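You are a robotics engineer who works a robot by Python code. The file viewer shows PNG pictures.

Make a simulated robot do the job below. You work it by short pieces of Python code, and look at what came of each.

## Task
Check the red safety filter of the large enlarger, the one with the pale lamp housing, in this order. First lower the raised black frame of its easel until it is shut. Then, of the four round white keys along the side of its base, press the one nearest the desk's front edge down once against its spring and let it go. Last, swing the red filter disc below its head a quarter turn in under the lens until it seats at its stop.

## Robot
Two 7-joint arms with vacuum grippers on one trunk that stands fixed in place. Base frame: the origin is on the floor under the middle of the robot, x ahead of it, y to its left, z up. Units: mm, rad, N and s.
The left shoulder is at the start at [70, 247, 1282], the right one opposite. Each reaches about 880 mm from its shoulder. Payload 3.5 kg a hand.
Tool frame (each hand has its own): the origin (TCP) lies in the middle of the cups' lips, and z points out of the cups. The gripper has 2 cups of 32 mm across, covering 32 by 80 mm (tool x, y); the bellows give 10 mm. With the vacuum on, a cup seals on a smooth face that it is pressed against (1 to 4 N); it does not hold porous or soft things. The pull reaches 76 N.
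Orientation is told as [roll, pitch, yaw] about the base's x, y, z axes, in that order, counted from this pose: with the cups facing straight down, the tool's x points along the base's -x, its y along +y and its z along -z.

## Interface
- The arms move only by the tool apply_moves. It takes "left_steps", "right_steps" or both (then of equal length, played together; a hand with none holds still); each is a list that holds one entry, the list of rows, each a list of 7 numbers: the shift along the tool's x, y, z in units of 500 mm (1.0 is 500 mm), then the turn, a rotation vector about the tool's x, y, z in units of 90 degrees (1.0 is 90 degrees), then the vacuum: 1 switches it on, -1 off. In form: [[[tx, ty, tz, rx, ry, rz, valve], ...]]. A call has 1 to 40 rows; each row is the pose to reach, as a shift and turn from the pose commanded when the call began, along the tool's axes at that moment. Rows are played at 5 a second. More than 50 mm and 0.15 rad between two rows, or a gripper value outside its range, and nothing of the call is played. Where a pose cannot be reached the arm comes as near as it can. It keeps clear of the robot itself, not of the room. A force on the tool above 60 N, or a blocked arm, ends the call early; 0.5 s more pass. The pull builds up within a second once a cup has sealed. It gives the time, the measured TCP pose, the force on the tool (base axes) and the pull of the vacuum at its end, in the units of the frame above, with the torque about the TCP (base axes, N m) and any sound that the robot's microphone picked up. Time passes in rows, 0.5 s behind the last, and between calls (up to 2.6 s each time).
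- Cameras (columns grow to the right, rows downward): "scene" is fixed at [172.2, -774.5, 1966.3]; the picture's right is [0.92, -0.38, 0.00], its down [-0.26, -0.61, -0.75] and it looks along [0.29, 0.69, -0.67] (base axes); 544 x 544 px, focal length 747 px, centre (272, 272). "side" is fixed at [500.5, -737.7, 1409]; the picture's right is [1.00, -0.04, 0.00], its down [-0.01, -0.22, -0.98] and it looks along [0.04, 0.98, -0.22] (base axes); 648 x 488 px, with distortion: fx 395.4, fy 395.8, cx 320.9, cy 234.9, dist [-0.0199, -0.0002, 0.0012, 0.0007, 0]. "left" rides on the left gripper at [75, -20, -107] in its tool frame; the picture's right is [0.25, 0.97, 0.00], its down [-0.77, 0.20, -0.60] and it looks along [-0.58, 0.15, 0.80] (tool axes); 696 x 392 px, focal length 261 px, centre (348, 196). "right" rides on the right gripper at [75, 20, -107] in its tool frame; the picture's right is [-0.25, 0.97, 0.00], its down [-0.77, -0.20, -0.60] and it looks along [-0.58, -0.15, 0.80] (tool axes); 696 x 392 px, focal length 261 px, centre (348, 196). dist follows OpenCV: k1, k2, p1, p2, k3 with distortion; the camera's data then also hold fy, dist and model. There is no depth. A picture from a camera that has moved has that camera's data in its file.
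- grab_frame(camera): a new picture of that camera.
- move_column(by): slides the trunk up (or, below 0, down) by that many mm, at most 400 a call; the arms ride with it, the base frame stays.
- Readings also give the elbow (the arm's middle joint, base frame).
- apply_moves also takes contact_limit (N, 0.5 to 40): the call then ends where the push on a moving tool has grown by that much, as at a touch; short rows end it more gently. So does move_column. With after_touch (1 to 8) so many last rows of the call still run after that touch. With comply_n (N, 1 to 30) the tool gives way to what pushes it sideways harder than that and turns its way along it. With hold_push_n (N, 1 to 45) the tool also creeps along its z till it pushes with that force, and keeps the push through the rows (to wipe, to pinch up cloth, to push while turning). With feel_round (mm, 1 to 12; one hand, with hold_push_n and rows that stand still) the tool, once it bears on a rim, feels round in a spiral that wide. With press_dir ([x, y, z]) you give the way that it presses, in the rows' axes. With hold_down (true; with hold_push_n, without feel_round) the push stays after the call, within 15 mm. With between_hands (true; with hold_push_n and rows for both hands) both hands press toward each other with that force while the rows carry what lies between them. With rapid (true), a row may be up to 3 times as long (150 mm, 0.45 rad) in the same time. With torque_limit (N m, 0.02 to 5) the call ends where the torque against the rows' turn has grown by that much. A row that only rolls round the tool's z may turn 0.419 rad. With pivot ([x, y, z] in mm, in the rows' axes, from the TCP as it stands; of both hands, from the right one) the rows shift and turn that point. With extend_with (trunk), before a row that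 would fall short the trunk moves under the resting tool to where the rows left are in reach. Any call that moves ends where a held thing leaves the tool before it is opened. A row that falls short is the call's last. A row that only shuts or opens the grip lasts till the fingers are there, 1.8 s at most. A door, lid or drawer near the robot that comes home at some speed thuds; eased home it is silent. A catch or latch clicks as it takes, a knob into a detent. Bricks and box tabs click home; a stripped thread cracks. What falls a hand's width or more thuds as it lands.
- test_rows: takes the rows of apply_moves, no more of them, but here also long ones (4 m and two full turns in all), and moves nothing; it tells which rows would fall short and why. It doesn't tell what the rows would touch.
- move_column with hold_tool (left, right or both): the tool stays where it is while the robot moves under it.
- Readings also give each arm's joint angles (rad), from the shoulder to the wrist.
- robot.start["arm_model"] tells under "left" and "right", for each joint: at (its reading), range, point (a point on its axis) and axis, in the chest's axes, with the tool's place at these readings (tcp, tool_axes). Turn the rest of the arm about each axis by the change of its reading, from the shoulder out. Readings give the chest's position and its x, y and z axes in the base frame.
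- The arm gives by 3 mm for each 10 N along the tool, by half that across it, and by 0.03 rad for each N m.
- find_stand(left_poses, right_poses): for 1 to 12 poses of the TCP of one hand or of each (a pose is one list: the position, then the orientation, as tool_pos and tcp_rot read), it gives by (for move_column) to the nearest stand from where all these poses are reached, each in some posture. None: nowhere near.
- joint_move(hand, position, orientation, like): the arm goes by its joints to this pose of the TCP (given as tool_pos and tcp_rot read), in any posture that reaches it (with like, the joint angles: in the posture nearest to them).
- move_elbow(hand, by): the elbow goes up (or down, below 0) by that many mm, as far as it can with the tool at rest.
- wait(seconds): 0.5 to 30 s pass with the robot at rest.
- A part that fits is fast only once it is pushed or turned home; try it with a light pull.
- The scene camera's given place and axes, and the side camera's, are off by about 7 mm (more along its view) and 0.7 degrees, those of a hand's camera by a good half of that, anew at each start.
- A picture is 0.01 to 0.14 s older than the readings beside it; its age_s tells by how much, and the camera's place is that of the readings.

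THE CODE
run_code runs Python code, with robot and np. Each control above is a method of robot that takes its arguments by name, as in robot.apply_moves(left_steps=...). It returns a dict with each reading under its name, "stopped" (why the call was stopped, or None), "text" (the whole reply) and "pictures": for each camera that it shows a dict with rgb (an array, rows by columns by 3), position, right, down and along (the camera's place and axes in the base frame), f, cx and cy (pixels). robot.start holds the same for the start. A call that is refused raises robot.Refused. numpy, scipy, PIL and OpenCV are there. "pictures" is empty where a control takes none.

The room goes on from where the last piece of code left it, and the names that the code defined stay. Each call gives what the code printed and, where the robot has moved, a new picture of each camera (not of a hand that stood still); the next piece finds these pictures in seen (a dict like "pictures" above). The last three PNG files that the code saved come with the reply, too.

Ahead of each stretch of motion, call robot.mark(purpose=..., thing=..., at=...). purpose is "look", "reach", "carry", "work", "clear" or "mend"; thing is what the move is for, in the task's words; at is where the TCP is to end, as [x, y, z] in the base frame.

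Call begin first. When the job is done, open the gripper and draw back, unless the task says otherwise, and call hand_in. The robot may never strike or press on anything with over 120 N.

Request:
begin()

```text
The code runs in /workdir/runs/start0.
t: 0.0
left_tool_pos: [471.2, 384.4, 1474.9]
left_tcp_rot: [-0.001, -0.001, 0.0]
left_ft_force: [-0.1, 0.8, 0.3]
left_ft_torque: [0.0, 0.0, 0.01]
left_pull: 0.3
left_joint angles: [2.925, 0.159, -0.408, 1.271, -0.976, -1.639, 0.543]
left_elbow: [172.7, 312.6, 1620.9]
right_tool_pos: [381.2, -69.6, 1571.2]
right_tcp_rot: [-0.002, -0.002, 0.001]
right_ft_force: [-0.3, 0.3, 0.0]
right_ft_torque: [0.02, 0.0, 0.01]
right_pull: 0.1
right_joint angles: [2.951, 0.113, 0.691, 1.185, -0.606, -1.941, 1.244]
right_elbow: [160.9, -268.7, 1628.6]
trunk travel left (down, up): [-778.0, 62.0]
chest position: [0.1, 0.6, 1283.5]
chest axes: [[1.0, 0.0, -0.0001], [0.0, 1.0, -0.0001], [0.0001, 0.0001, 1.0]]
at 0 s; pictures: scene, right, left, side
```

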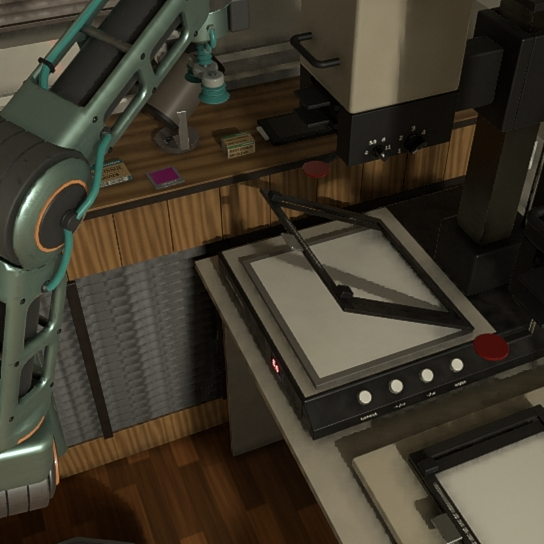

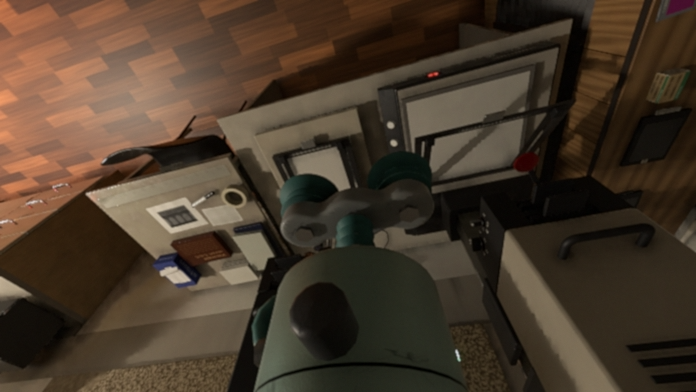

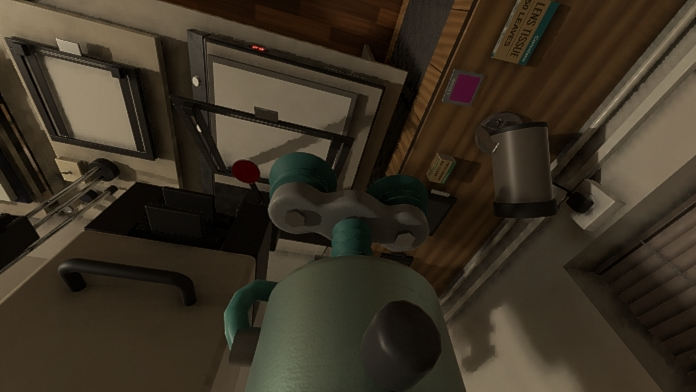

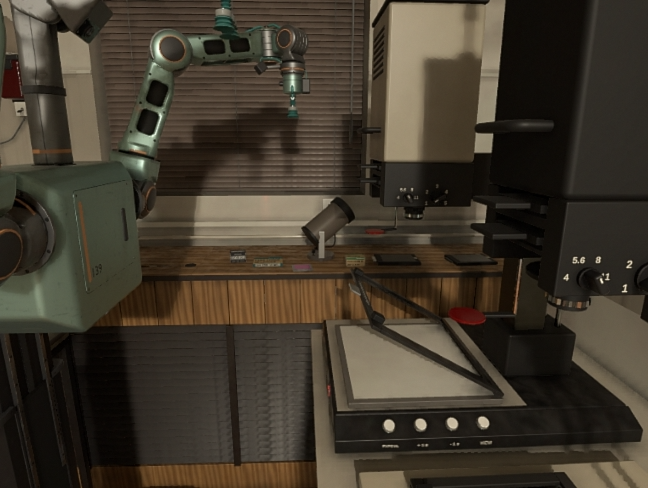

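```python
from PIL import Image
import json
print(robot.start.keys())
P=robot.start['pictures']
for k,p in P.items():
    print(k,{a:(b if a!='rgb' else b.shape) for a,b in p.items()})
print(robot.start['arm_model'])
def crop(p,box,s,name,gain=1.0):
    im=Image.fromarray(np.clip(255*((p['rgb']/255.)**(1/gain)),0,255).astype(np.uint8)).crop(box)
    im=im.resize((int(im.width*s),int(im.height*s)),Image.BICUBIC); im.save(name); 
crop(P['scene'],(184,100,544,460),3,'a.png',1.5)
crop(P['side'],(290,160,560,470),4,'b.png',1.5)
crop(P['left'],(130,0,430,260),4,'c.png',1.5)
```

```text
dict_keys(['stopped', 'text', 't', 'left_tool_pos', 'left_tcp_rot', 'left_ft_force', 'left_ft_torque', 'left_pull', 'left_joint angles', 'left_elbow', 'right_tool_pos', 'right_tcp_rot', 'right_ft_force', 'right_ft_torque', 'right_pull', 'right_joint angles', 'right_elbow', 'trunk travel left (down, up)', 'chest position', 'chest axes', 'pictures', 'arm_model'])
scene {'position': array([ 172.2, -774.5, 1966.3]), 'right': array([ 0.9232, -0.3843,  0.    ]), 'down': array([-0.2556, -0.6141, -0.7467]), 'along': array([ 0.2869,  0.6894, -0.6652]), 'f': 747.3, 'cx': 272.0, 'cy': 272.0, 'age_s': 0.036, 'rgb': (544, 544, 3)}
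right {'position': array([ 308. ,  -50.6, 1677.9]), 'right': array([2.520e-01, 9.678e-01, 8.000e-04]), 'down': array([ 0.7711, -0.2013,  0.604 ]), 'along': array([ 0.5846, -0.1516, -0.797 ]), 'f': 260.8, 'cx': 348.0, 'cy': 196.0, 'age_s': 0.032, 'rgb': (392, 696, 3)}
left {'position': array([ 395.7,  365. , 1582.1]), 'right': array([-0.2525,  0.9676, -0.001 ]), 'down': array([0.7708, 0.2018, 0.6042]), 'along': array([ 0.5848,  0.1519, -0.7968]), 'f': 260.8, 'cx': 348.0, 'cy': 196.0, 'age_s': 0.042, 'rgb': (392, 696, 3)}
side {'position': array([ 500.5, -737.7, 1409. ]), 'right': array([ 0.9992, -0.0401,  0.    ]), 'down': array([-0.0087, -0.2176, -0.976 ]), 'along': array([ 0.0391,  0.9752, -0.2178]), 'f': 395.4, 'cx': 320.9, 'cy': 234.9, 'fy': 395.8, 'dist': array([-0.0199, -0.0002,  0.0012,  0.0007,  0.    ]), 'model': 'radial', 'age_s': 0.027, 'rgb': (488, 648, 3)}
{'left': {'at': [2.92482, 0.159, -0.40753, 1.27025, -0.97564, -1.63921, 0.54227], 'range': [[-1.15192, 2.96706], [-0.40143, 2.56563], [-2.56563, 2.56563], [0.03491, 2.51327], [-1.46608, 1.46608], [-2.00713, 2.00713], [-3.00197, 3.00197]], 'point': [[69.8, 174.1, 0.1], [69.8, 246.6, 0.1], [92.6, 263.5, 103.5], [173.1, 315.3, 336.6], [403.4, 424.1, 377.4], [469.8, 384.1, 382.7], [469.8, 384.1, 327.7]], 'axis': [[0.0, -1.0, -0.0001], [-0.9766, 0.0, 0.215], [-0.2123, -0.1582, -0.9643], [-0.4183, 0.9065, -0.0567], [-0.0587, 0.0353, 0.9977], [-0.5161, -0.8565, -0.0001], [-0.0001, 0.0, 1.0]], 'slides': [False, False, False, False, False, False, False], 'tcp': [469.8, 384.1, 192.7], 'tool_axes': [[-1.0, 0.0, -0.0001], [0.0, 1.0, 0.0], [0.0001, 0.0, -1.0]]}, 'right': {'at': [2.95083, 0.11292, 0.69098, 1.18543, -0.60528, -1.93993, 1.24512], 'range': [[-1.15192, 2.96706], [-0.40143, 2.56563], [-2.56563, 2.56563], [0.03491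, 2.51327], [-1.46608, 1.46608], [-2.00713, 2.00713], [-3.00197, 3.00197]], 'point': [[69.8, -174.3, 0.1], [69.8, -246.8, 0.1], [90.0, -258.9, 104.6], [161.0, -267.4, 346.2], [358.3, -138.7, 451.2], [381.5, -70.1, 479.3], [381.5, -70.0, 424.3]], 'axis': [[0.0, -1.0, -0.0001], [0.9819, 0.0, -0.1894], [0.1882, -0.1128, 0.9756], [-0.6093, 0.7657, 0.206], [0.1151, 0.3425, -0.9324], [0.9474, -0.32, -0.0005], [-0.0003, 0.0006, -1.0]], 'slides': [False, False, False, False, False, False, False], 'tcp': [381.5, -69.9, 289.3], 'tool_axes': [[-1.0, 0.0001, 0.0003], [0.0001, 1.0, 0.0006], [-0.0003, 0.0006, -1.0]]}}
at 0 s; pictures: a.png, b.png, c.png
```

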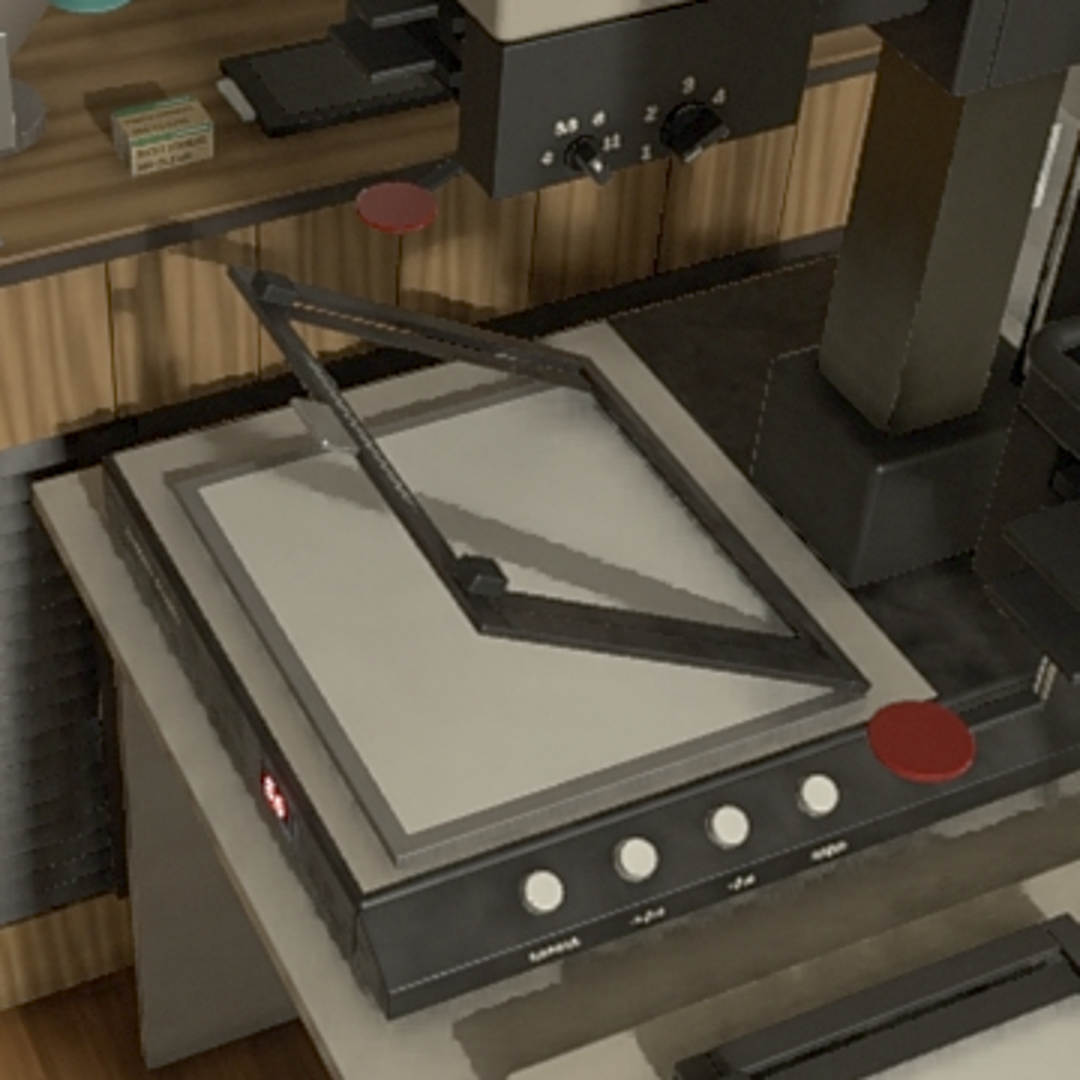

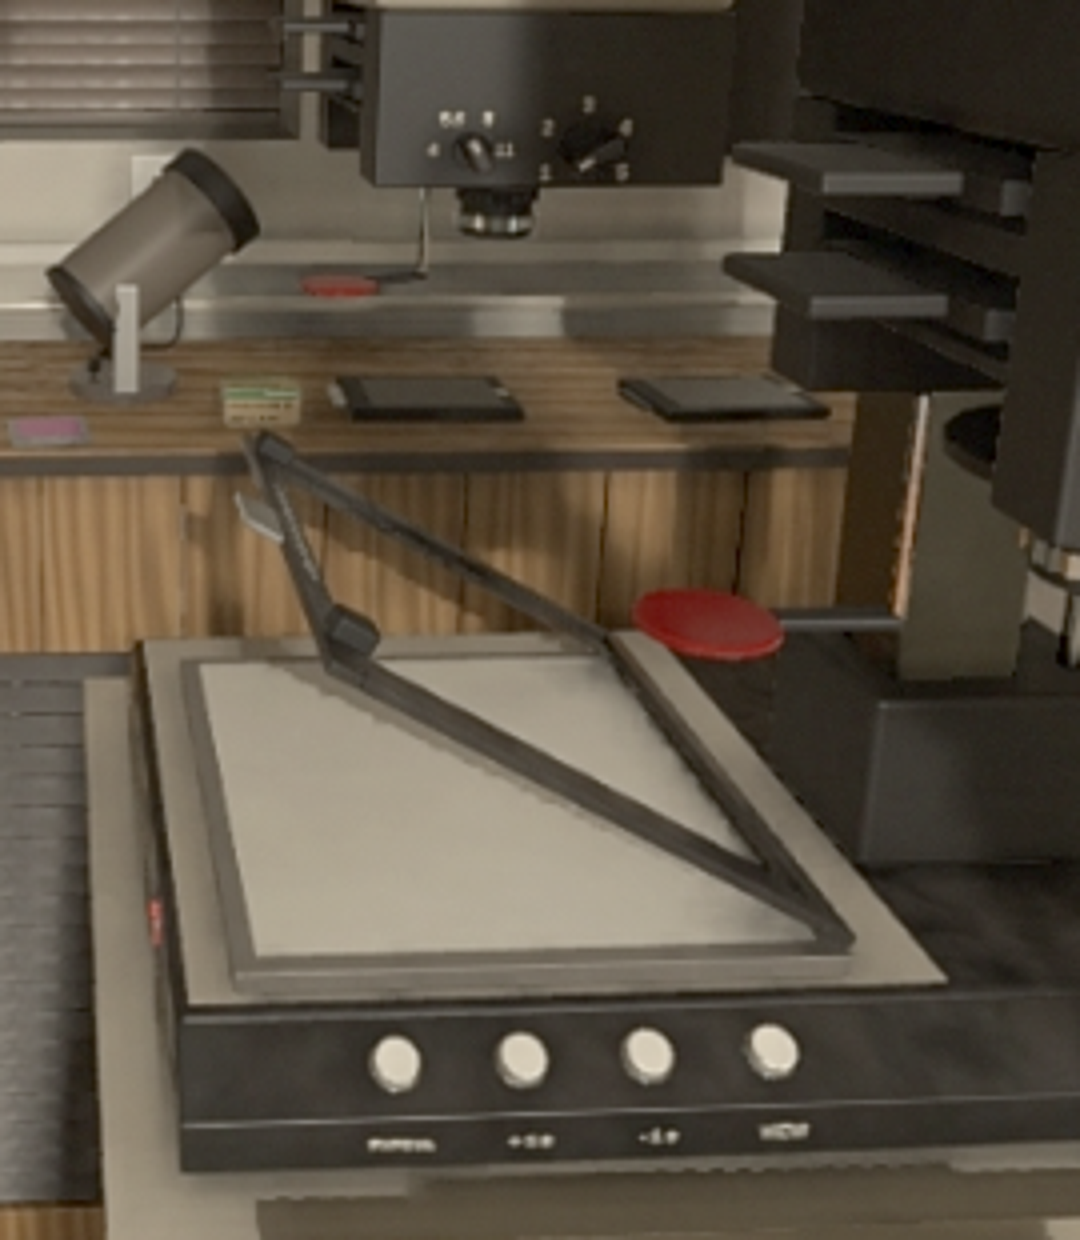

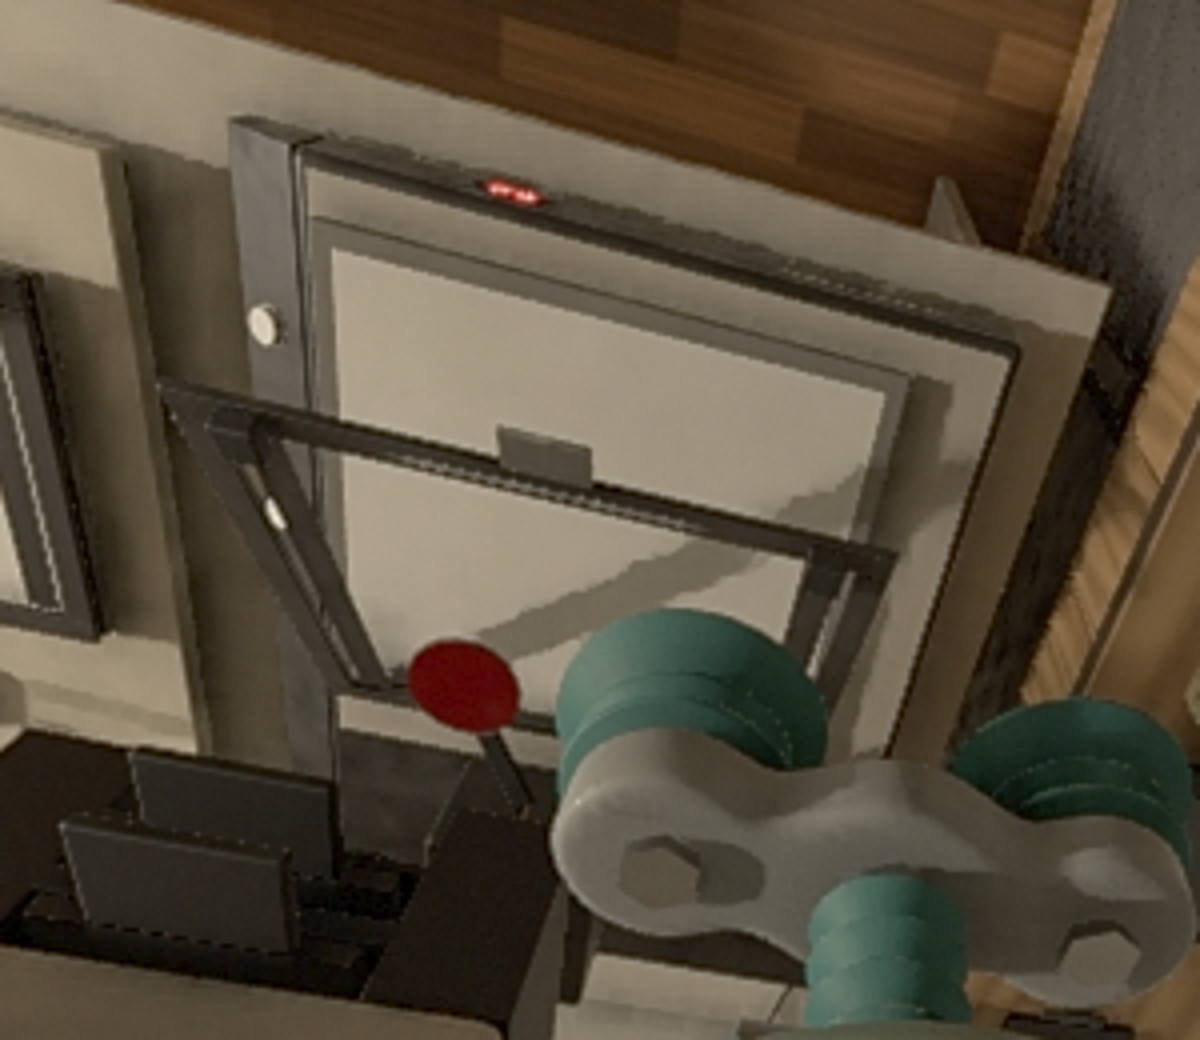

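```python
crop(P['right'],(360,10,630,260),4,'a.png',1.5)
crop(P['side'],(0,0,648,488),2,'b.png',1.5)
crop(P['scene'],(0,0,544,544),2,'c.png',1.5)
```

```text
at 0 s; pictures: a.png, b.png, c.png
```

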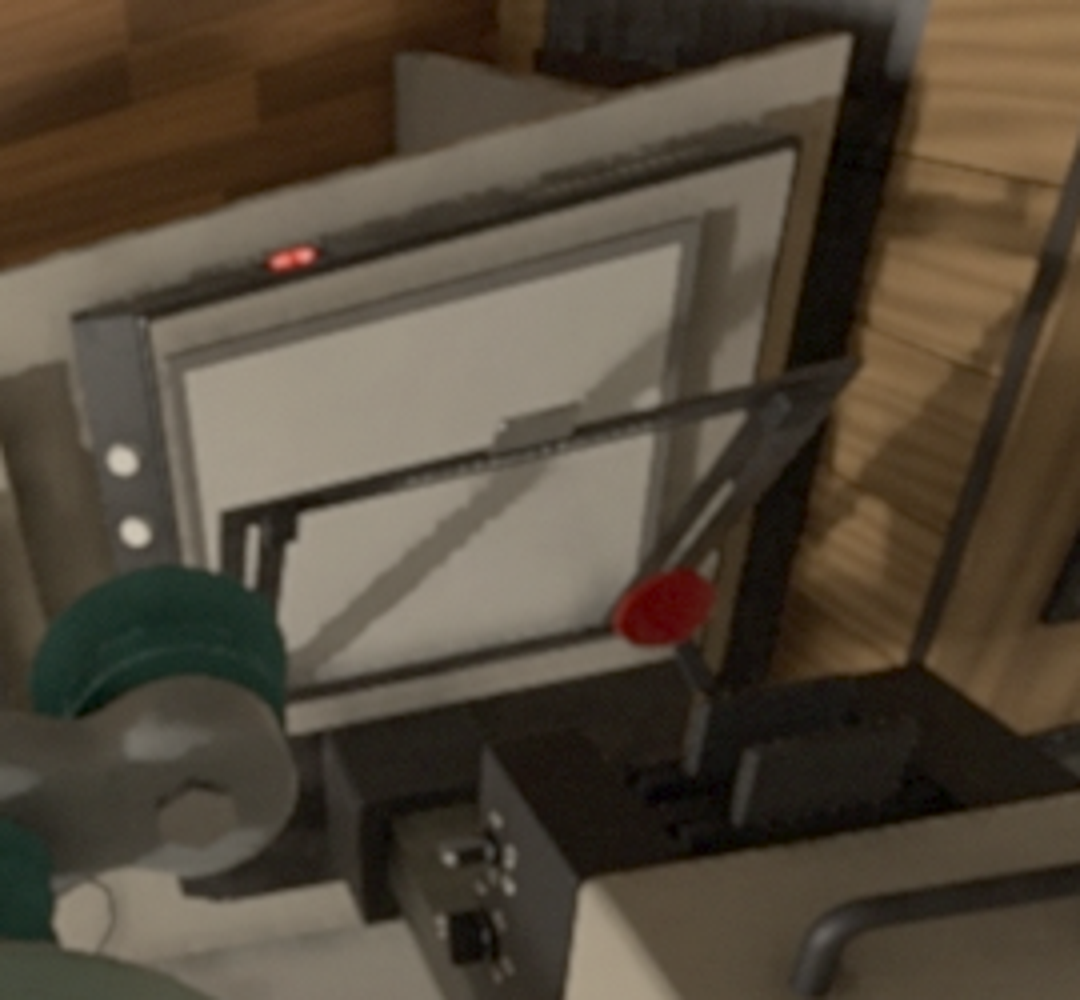

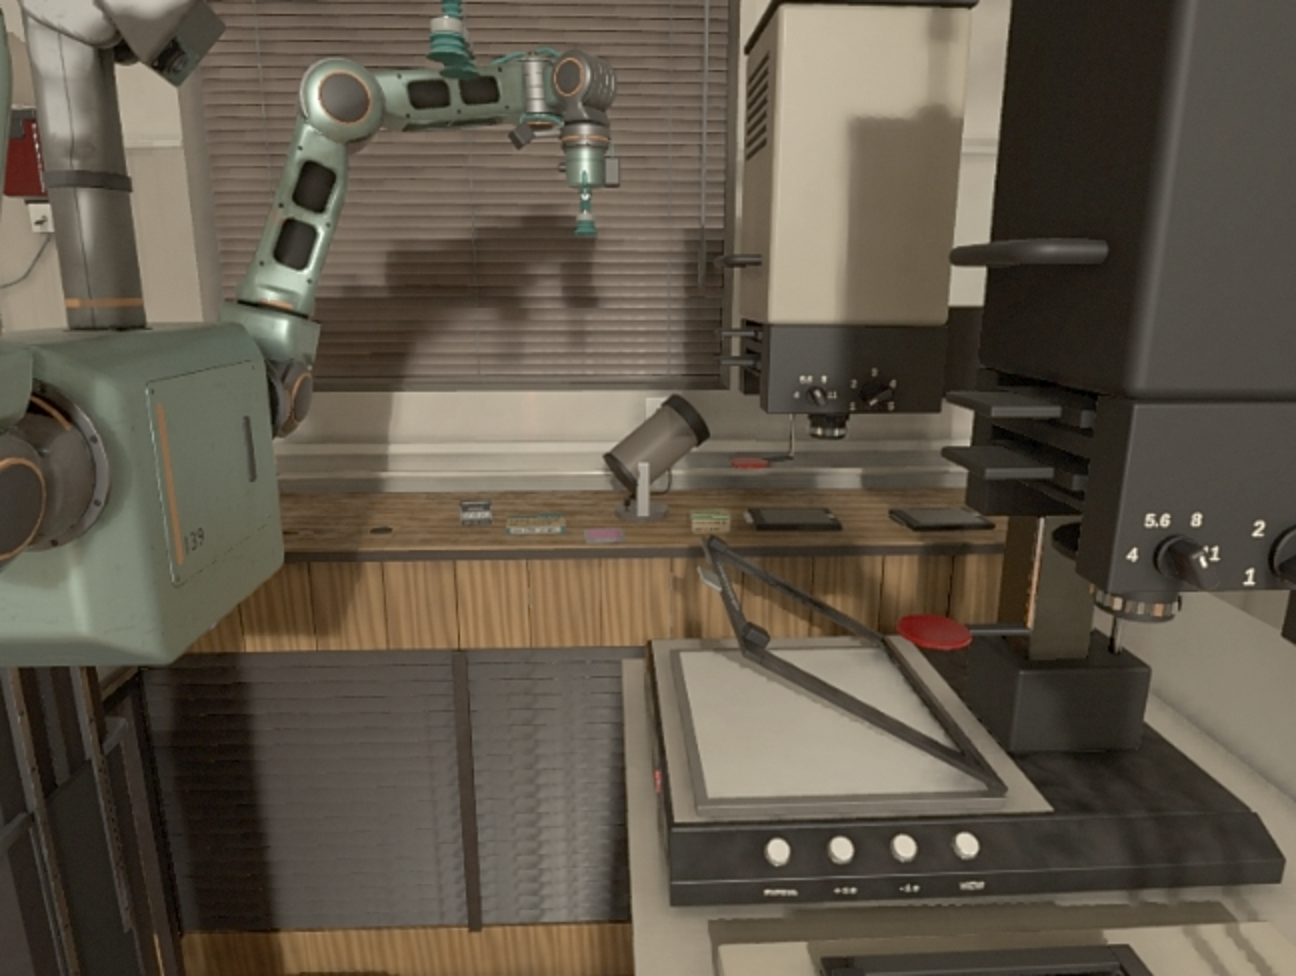

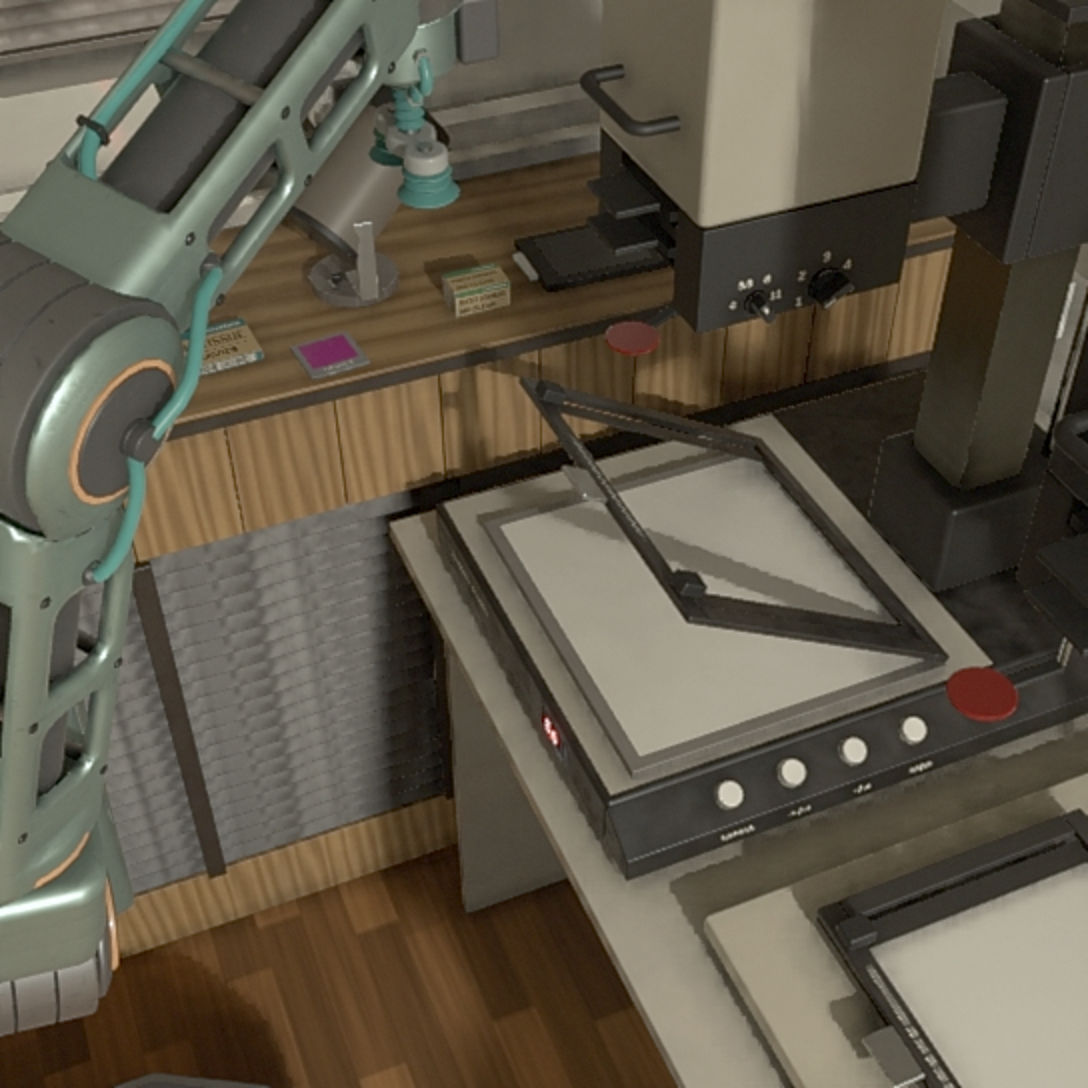

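```python
import cv2
from scipy.optimize import least_squares
from scipy.spatial.transform import Rotation as Rot
np.set_printoptions(precision=3,suppress=True,linewidth=160)
org={'scene':(184,100,3),'side':(290,160,4),'left':(130,0,4),'right':(360,10,4)}
obs0={
'paperFR':dict(scene=(408,835),side=(256,958),left=(331,248),right=(183,371)),
'paperFL':dict(scene=(198,489),side=(198,662),left=(884,394),right=(680,241)),
'key1':dict(scene=(543,891),side=(396,1062),left=(262,325),right=(122,461)),
'key2':dict(scene=(636,859),side=(523,1058),right=(134,533)),
'key3':dict(scene=(729,826),side=(649,1054)),
'key4':dict(scene=(819,794),side=(773,1050)),
'disc':dict(scene=(397,206),side=(339,286),left=(464,685),right=(663,607)),
'tipR':dict(scene=(478,630),side=(328,668),left=(160,381),right=(222,514)),
'tipL':dict(scene=(229,268),side=(246,436),left=(896,552),right=(860,358)),
'desk':dict(scene=(32,483),side=(84,679),left=(1112,289),right=(851,34)),
'boardL':dict(scene=(113,458),side=(146,642),left=(1012,358),right=(794,149)),
'boardR':dict(scene=(366,893),side=(190,1006),left=(306,166),right=(151,322)),
'disp':dict(scene=(274,796),side=(156,922),left=(512,192),right=(293,259)),
'hingeR':dict(scene=(868,686),side=(853,942)),
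'boardBR':dict(scene=(937,697),side=(946,981)),
'disc2':dict(scene=(921,739),side=(709,622)),
'headBFR':dict(scene=(494,198),side=(375,185),right=(484,745)),
'lampBFR':dict(scene=(500,42),side=(378,9),right=(582,882)),
'pivotB':dict(side=(423,274),right=(702,692),left=(528,812)),
}
def uv(c,p):
    o=org[c]; return np.array([o[0]+p[0]/o[2],o[1]+p[1]/o[2]])
obs={n:{c:uv(c,p) for c,p in d.items()} for n,d in obs0.items()}
def camof(p,corr=None):
    R=np.array([p['right'],p['down'],p['along']],float); U,_,V=np.linalg.svd(R); R=U@V
    pos=np.array(p['position'],float)
    if corr is not None:
        pos=pos+R.T@corr[:3]; R=Rot.from_rotvec(corr[3:]).as_matrix()@R
    return dict(R=R,pos=pos,K=np.array([[p['f'],0,p['cx']],[0,p.get('fy',p['f']),p['cy']],[0,0,1]]),dist=np.array(p.get('dist',np.zeros(5)),float),rgb=p['rgb'])
def proj(c,X):
    X=np.atleast_2d(np.array(X,float)); Y=(X-c['pos'])@c['R'].T
    return cv2.projectPoints(Y,np.zeros(3),np.zeros(3),c['K'],c['dist'])[0].reshape(-1,2).squeeze()
def ray(c,u):
    n=cv2.undistortPoints(np.array([[u]],float),c['K'],c['dist']).ravel()
    d=c['R'].T@np.array([n[0],n[1],1]); return d/np.linalg.norm(d)
def tri(l):
    A=np.zeros((3,3));b=np.zeros(3)
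    for c,u in l:
        d=ray(c,u);M=np.eye(3)-np.outer(d,d);A+=M;b+=M@c['pos']
    return np.linalg.solve(A,b)
def onplane(c,u,n,p0):
    d=ray(c,u);n=np.array(n,float);return c['pos']+d*((np.array(p0)-c['pos'])@n)/(d@n)
names=list(obs);cn=list(org)
C={k:camof(P[k]) for k in cn}
X0=np.array([tri([(C[c],u) for c,u in obs[n].items()]) for n in names])
def res(x):
    r=[];cs={}
    for i,k in enumerate(cn):
        co=x[6*i:6*i+6];cs[k]=camof(P[k],co);s=1 if k in('scene','side') else .6
        r+=list(co[:3]/(np.array([4,4,6])*s))+list(co[3:]/(0.008*s))
    X=x[24:].reshape(-1,3)
    for n,Xn in zip(names,X):
        for c,u in obs[n].items(): r+=list((proj(cs[c],Xn)-u)/0.5)
    return np.array(r)
s=least_squares(res,np.r_[np.zeros(24),X0.ravel()],x_scale='jac',loss='soft_l1')
corr={k:s.x[6*i:6*i+6] for i,k in enumerate(cn)}
C={k:camof(P[k],corr[k]) for k in cn}
print(corr)
PT=dict(zip(names,s.x[24:].reshape(-1,3)))
for n,x0 in zip(names,X0): print(n,PT[n].round(1),x0.round(1),[round(float(np.linalg.norm(proj(C[c],PT[n])-u)),2) for c,u in obs[n].items()])
```

```text
{'scene': array([-1.569,  3.064, -0.646,  0.007,  0.004, -0.002]), 'side': array([ 2.799, -0.907,  3.832,  0.013,  0.001,  0.004]), 'left': array([-0.27 , -0.604,  2.489,  0.001, -0.005, -0.003]), 'right': array([ 0.039,  0.693, -5.451, -0.001,  0.002, -0.001])}
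paperFR [612.7  62.6 829.7] [611.8  61.2 844.8] [0.25, 0.17, 0.11, 0.36]
paperFL [610.1 433.3 832. ] [608.2 424.7 852.7] [0.55, 0.36, 0.48, 0.42]
key1 [683.3   4.  805.5] [682.    3.5 820.2] [0.23, 0.26, 0.19, 0.38]
key2 [753.2   4.1 805.5] [752.7   3.6 820.3] [0.38, 0.13, 0.58]
key3 [824.7   6.2 803.9] [825.6   5.9 819.2] [0.04, 0.04]
key4 [895.4   7.  803.7] [898.    9.6 815.9] [0.08, 0.09]
disc [ 680.1  253.5 1183.3] [ 678.8  250.6 1193.7] [0.38, 0.25, 0.18, 0.61]
tipR [ 645.9   50.  1018.2] [ 645.2   49.5 1029.7] [0.39, 0.24, 0.33, 0.61]
tipL [ 643.7  446.5 1018.7] [ 641.9  438.9 1034.7] [0.35, 0.74, 0.56, 0.33]
desk [520.5 585.2 743.7] [519.7 570.8 770.1] [0.21, 0.23, 0.12, 0.1]
boardL [570.9 516.7 810.3] [569.6 505.3 833.3] [0.57, 0.54, 0.05, 0.23]
boardR [573.   42.9 813.1] [572.7  42.2 828.4] [0.76, 0.19, 0.2, 0.44]
disp [560.6 163.1 784.8] [560.3 160.4 802.3] [0.09, 0.11, 0.2, 0.4]
hingeR [961.5  56.4 835.1] [966.1  61.6 844.8] [0.06, 0.06]
boardBR [1010.9   40.6  819.1] [1017.4   48.   826.6] [0.01, 0.01]
disc2 [ 727.6 -232.2 1173.8] [ 733.  -226.1 1178.4] [0.1, 0.1]
headBFR [ 676.   126.1 1269.8] [ 674.8  122.7 1280.3] [0.27, 0.05, 0.35]
lampBFR [ 674.2  128.  1366.2] [ 673.2  124.5 1375.5] [0.16, 0.23, 0.37]
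pivotB [ 744.3  284.9 1184. ] [ 739.3  281.  1192.9] [0.78, 1.06, 0.62]
at 0 s; pictures: none, as the robot has not moved
```

```python
from PIL import ImageDraw
def avg(cam,n=6):
    l=[robot.grab_frame(camera=cam) for _ in range(n)]
    l=[x['pictures'][cam] if 'pictures' in x else x for x in l]
    p=dict(l[-1]);p['rgb']=np.mean([x['rgb'].astype(float) for x in l],0);return p
A={k:avg(k) for k in cn}
def view(c,box,s,name=None,gain=1.5,pts=[],lines=[]):
    im=Image.fromarray(np.clip(255*((c['rgb']/255.)**(1/gain)),0,255).astype(np.uint8)).crop(box)
    im=im.resize((int(im.width*s),int(im.height*s)),Image.BICUBIC);d=ImageDraw.Draw(im)
    for X in pts:
        u=(proj(c,X)-box[:2])*s; d.ellipse([u[0]-2,u[1]-2,u[0]+2,u[1]+2],fill=(255,255,0))
    for L in lines:
        u=(proj(c,L)-box[:2])*s; d.line([tuple(a) for a in u],fill=(0,255,255))
    if name: im.save(name)
    return im
def circ(c,r,a=(1,0,0),b=(0,1,0)):
    t=np.linspace(0,2*np.pi,40)[:,None];return np.array(c)+r*(np.cos(t)*np.array(a)+np.sin(t)*np.array(b))
C={k:camof(A[k],corr[k]) for k in cn}
L0=np.array(robot.start['left_tool_pos']);R0=np.array(robot.start['right_tool_pos'])
cups=[circ(T+[0,s*24,0],16) for T in (L0,R0) for s in(-1,1)]
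view(C['scene'],(170,0,270,120),8,'a.png',lines=cups)
view(C['side'],(200,0,330,130),8,'b.png',lines=cups)
view(C['side'],(350,150,450,250),10,'c.png')
for k in cn: print(A[k]['position'],A[k]['along'])
```

```text
[ 172.2 -774.5 1966.3] [ 0.287  0.689 -0.665]
[ 500.5 -737.7 1409. ] [ 0.039  0.975 -0.218]
[ 395.7  365.  1582.1] [ 0.585  0.152 -0.797]
[ 308.   -50.6 1677.9] [ 0.585 -0.152 -0.797]
at 0 s; pictures: a.png, b.png, c.png
```

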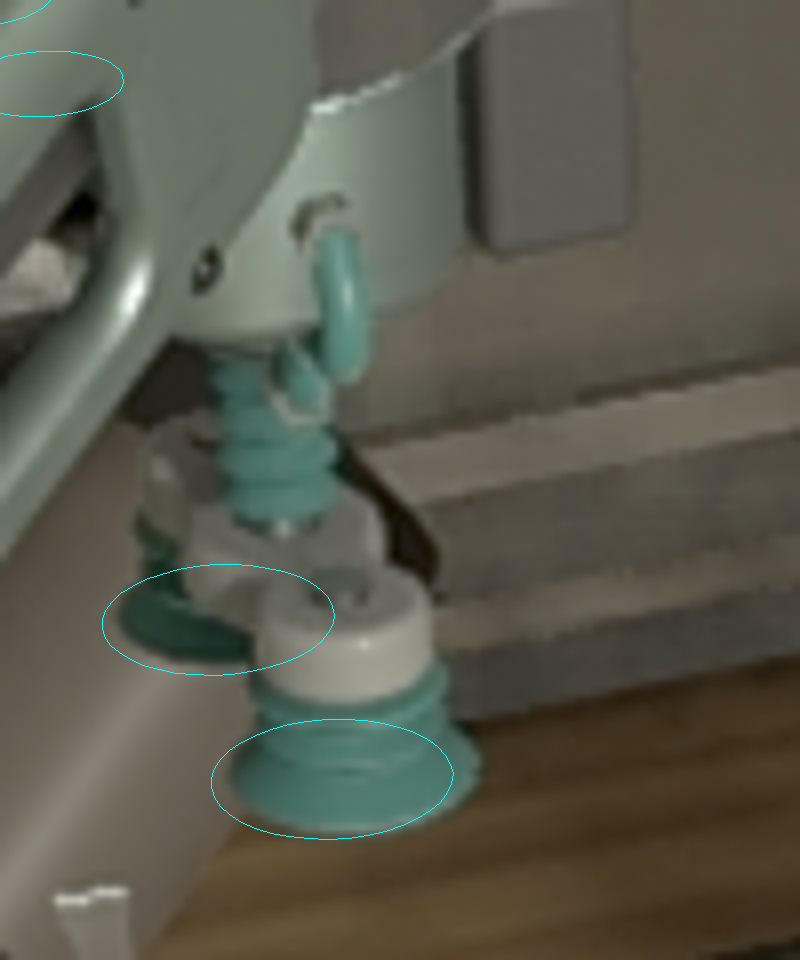

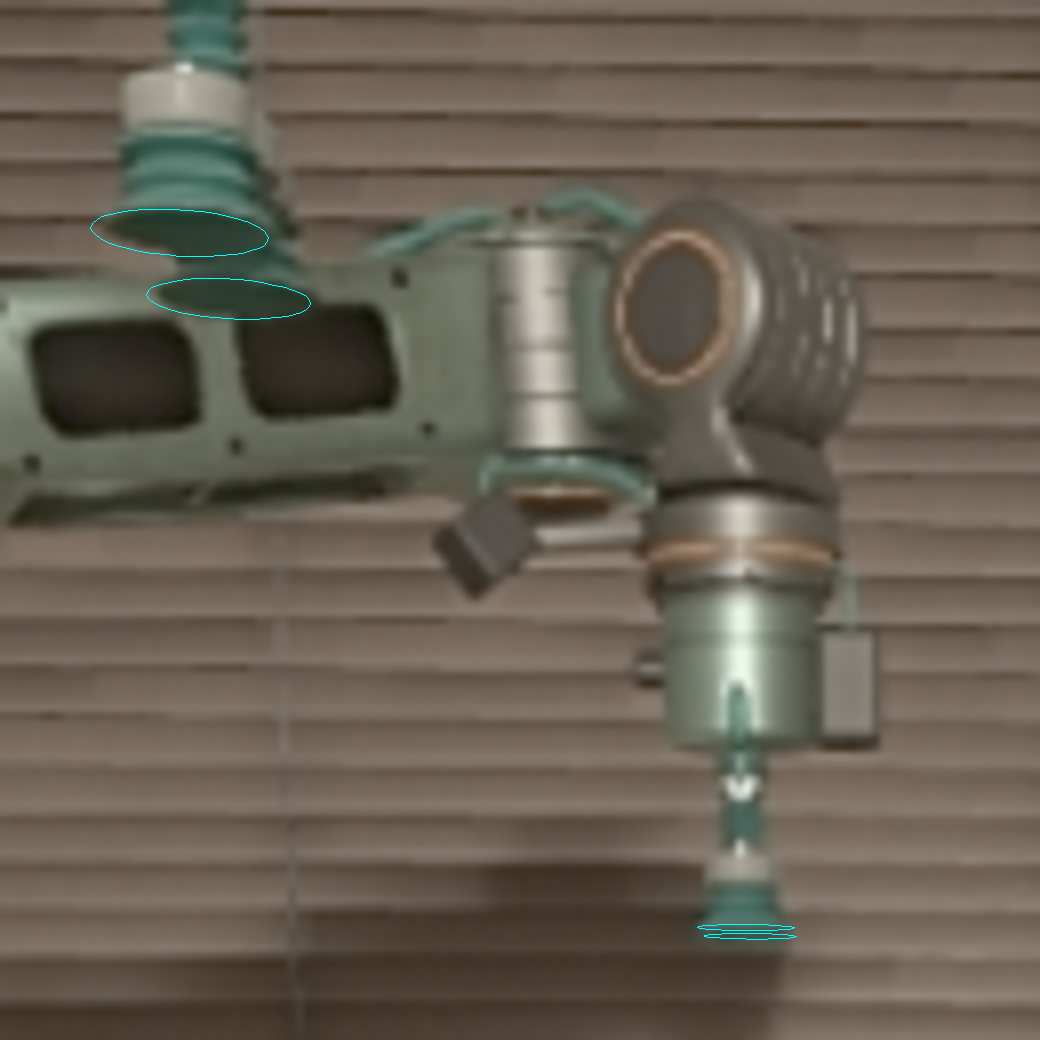

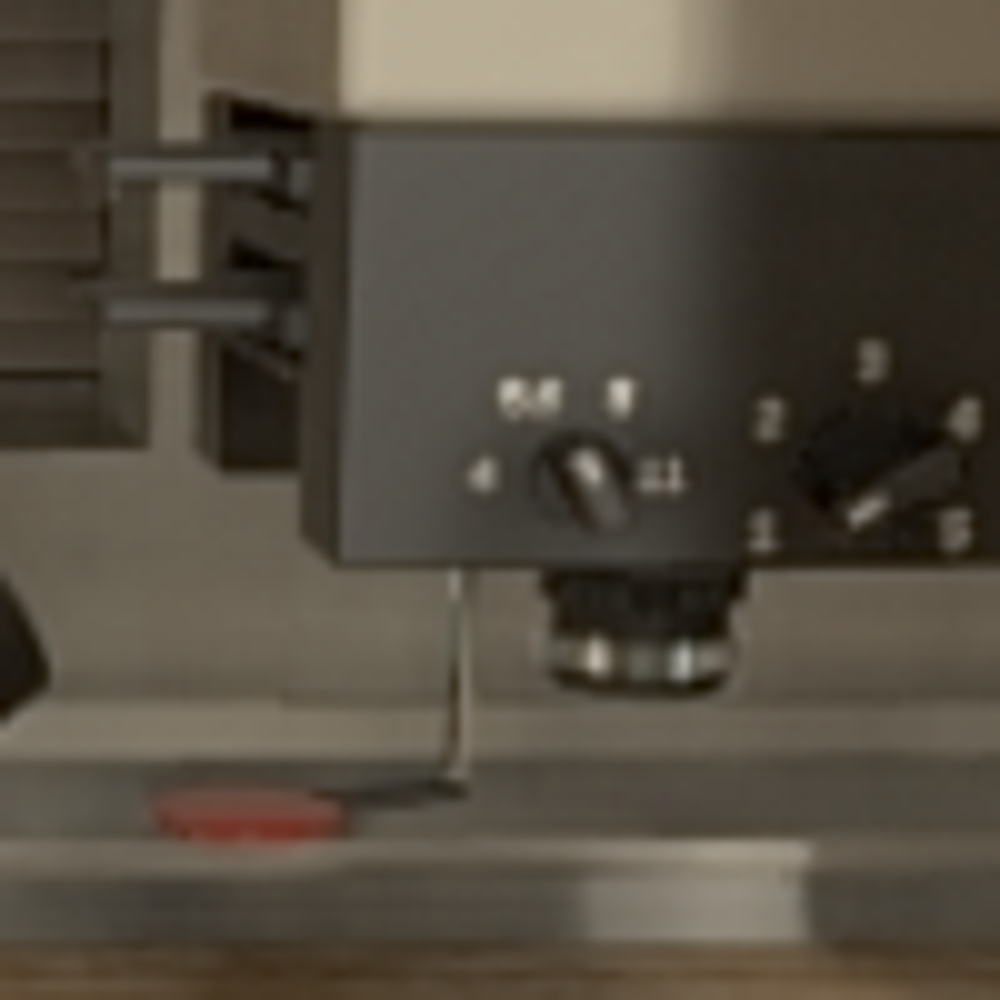

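```python
ctrl=[('scene',R0+[0,-24,0],np.array([170+356/8,768/8])),('side',R0+[0,-24,0],np.array([200+190/8,231/8])),('side',L0,np.array([200+742/8,930/8]))]
obs.pop('pivotB',None);names=list(obs)
X0=np.array([PT[n] for n in names])
def res2(x):
    r=list(res(x));cs={k:camof(P[k],x[6*i:6*i+6]) for i,k in enumerate(cn)}
    X=dict(zip(names,x[24:].reshape(-1,3)))
    for c,p,u in ctrl: r+=list((proj(cs[c],p)-u)/0.6)
    for a,b in [('paperFR','paperFL'),('key1','key2'),('key1','key3'),('key1','key4'),('boardL','boardR'),('boardR','boardBR'),('tipR','tipL')]: r.append((X[a][2]-X[b][2])/1.)
    return np.array(r)
s=least_squares(res2,np.r_[np.concatenate([corr[k] for k in cn]),X0.ravel()],x_scale='jac',loss='soft_l1')
corr={k:s.x[6*i:6*i+6] for i,k in enumerate(cn)}
C={k:camof(A[k],corr[k]) for k in cn}
print(corr)
PT=dict(zip(names,s.x[24:].reshape(-1,3)))
for n in names: print(n,PT[n].round(1),[round(float(np.linalg.norm(proj(C[c],PT[n])-u)),2) for c,u in obs[n].items()])
def quad(Cs,X,half,name,gain=1.7,size=600,**k):
    ims=[]
    for c in Cs:
        u=proj(c,X);h=int(max(8,half*c['K'][0,0]/((np.array(X)-c['pos'])@c['R'][2])));u=np.round(u).astype(int)
        box=(u[0]-h,u[1]-h,u[0]+h,u[1]+h);print(name,[int(b) for b in box],round(size/(2*h),3))
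        ims.append(view(c,box,size/(2*h),gain=gain,**k))
    W=Image.new('RGB',(2*size,size*((len(ims)+1)//2)))
    for i,im in enumerate(ims): W.paste(im,((i%2)*size,(i//2)*size))
    W.save(name)
CL=[C[k] for k in cn]
quad(CL,[640,248,1025],70,'a.png')
quad(CL,[700,4,808],70,'b.png')
quad(CL,[720,260,1195],90,'c.png',gain=2)
```

```text
{'scene': array([-5.484,  5.305, -1.286,  0.006,  0.003, -0.003]), 'side': array([-0.406, -0.7  ,  3.802,  0.013, -0.001,  0.004]), 'left': array([ 0.681, -0.784,  2.264,  0.   , -0.005, -0.004]), 'right': array([ 0.201, -0.104, -4.659, -0.003,  0.002, -0.002])}
paperFR [611.2  63.1 828.8] [0.2, 0.24, 0.22, 0.37]
paperFL [609.6 435.2 829.1] [0.26, 0.69, 0.52, 0.38]
key1 [681.9   4.6 803.8] [0.27, 0.24, 0.17, 0.33]
key2 [751.9   4.8 803.9] [0.3, 0.09, 0.51]
key3 [822.8   5.5 803.7] [0.12, 0.16]
key4 [893.5   6.  803.7] [0.18, 0.26]
disc [ 679.   254.  1182.4] [0.24, 0.25, 0.07, 0.65]
tipR [ 644.4   50.5 1017.2] [0.51, 0.25, 0.45, 0.61]
tipL [ 643.   447.5 1017.4] [0.36, 0.76, 0.47, 0.31]
desk [519.7 586.7 742.2] [0.19, 0.2, 0.04, 0.08]
boardL [569.6 516.7 811. ] [0.79, 0.6, 0.29, 0.13]
boardR [571.5  43.7 811.5] [0.81, 0.3, 0.16, 0.47]
disp [559.2 163.9 783.5] [0.06, 0.08, 0.2, 0.4]
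hingeR [960.8  57.1 833.3] [0.02, 0.02]
boardBR [1014.2   46.   811.9] [0.43, 0.63]
disc2 [ 725.3 -232.6 1173.3] [0.21, 0.21]
headBFR [ 674.2  126.  1269.2] [0.16, 0.08, 0.27]
lampBFR [ 672.4  127.7 1365.7] [0.39, 0.25, 0.43]
a.png [262, 207, 332, 277] 8.571
a.png [332, 264, 384, 316] 11.538
a.png [234, 85, 298, 149] 9.375
a.png [465, 93, 519, 147] 11.111
b.png [338, 358, 408, 428] 8.571
b.png [366, 392, 430, 456] 9.375
b.png [171, 64, 219, 112] 12.5
b.png [372, 111, 410, 149] 15.789
c.png [287, 109, 383, 205] 6.25
c.png [356, 192, 424, 260] 8.824
c.png [198, 145, 296, 243] 6.122
c.png [489, 140, 569, 220] 7.5
at 0 s; pictures: a.png, b.png, c.png
```

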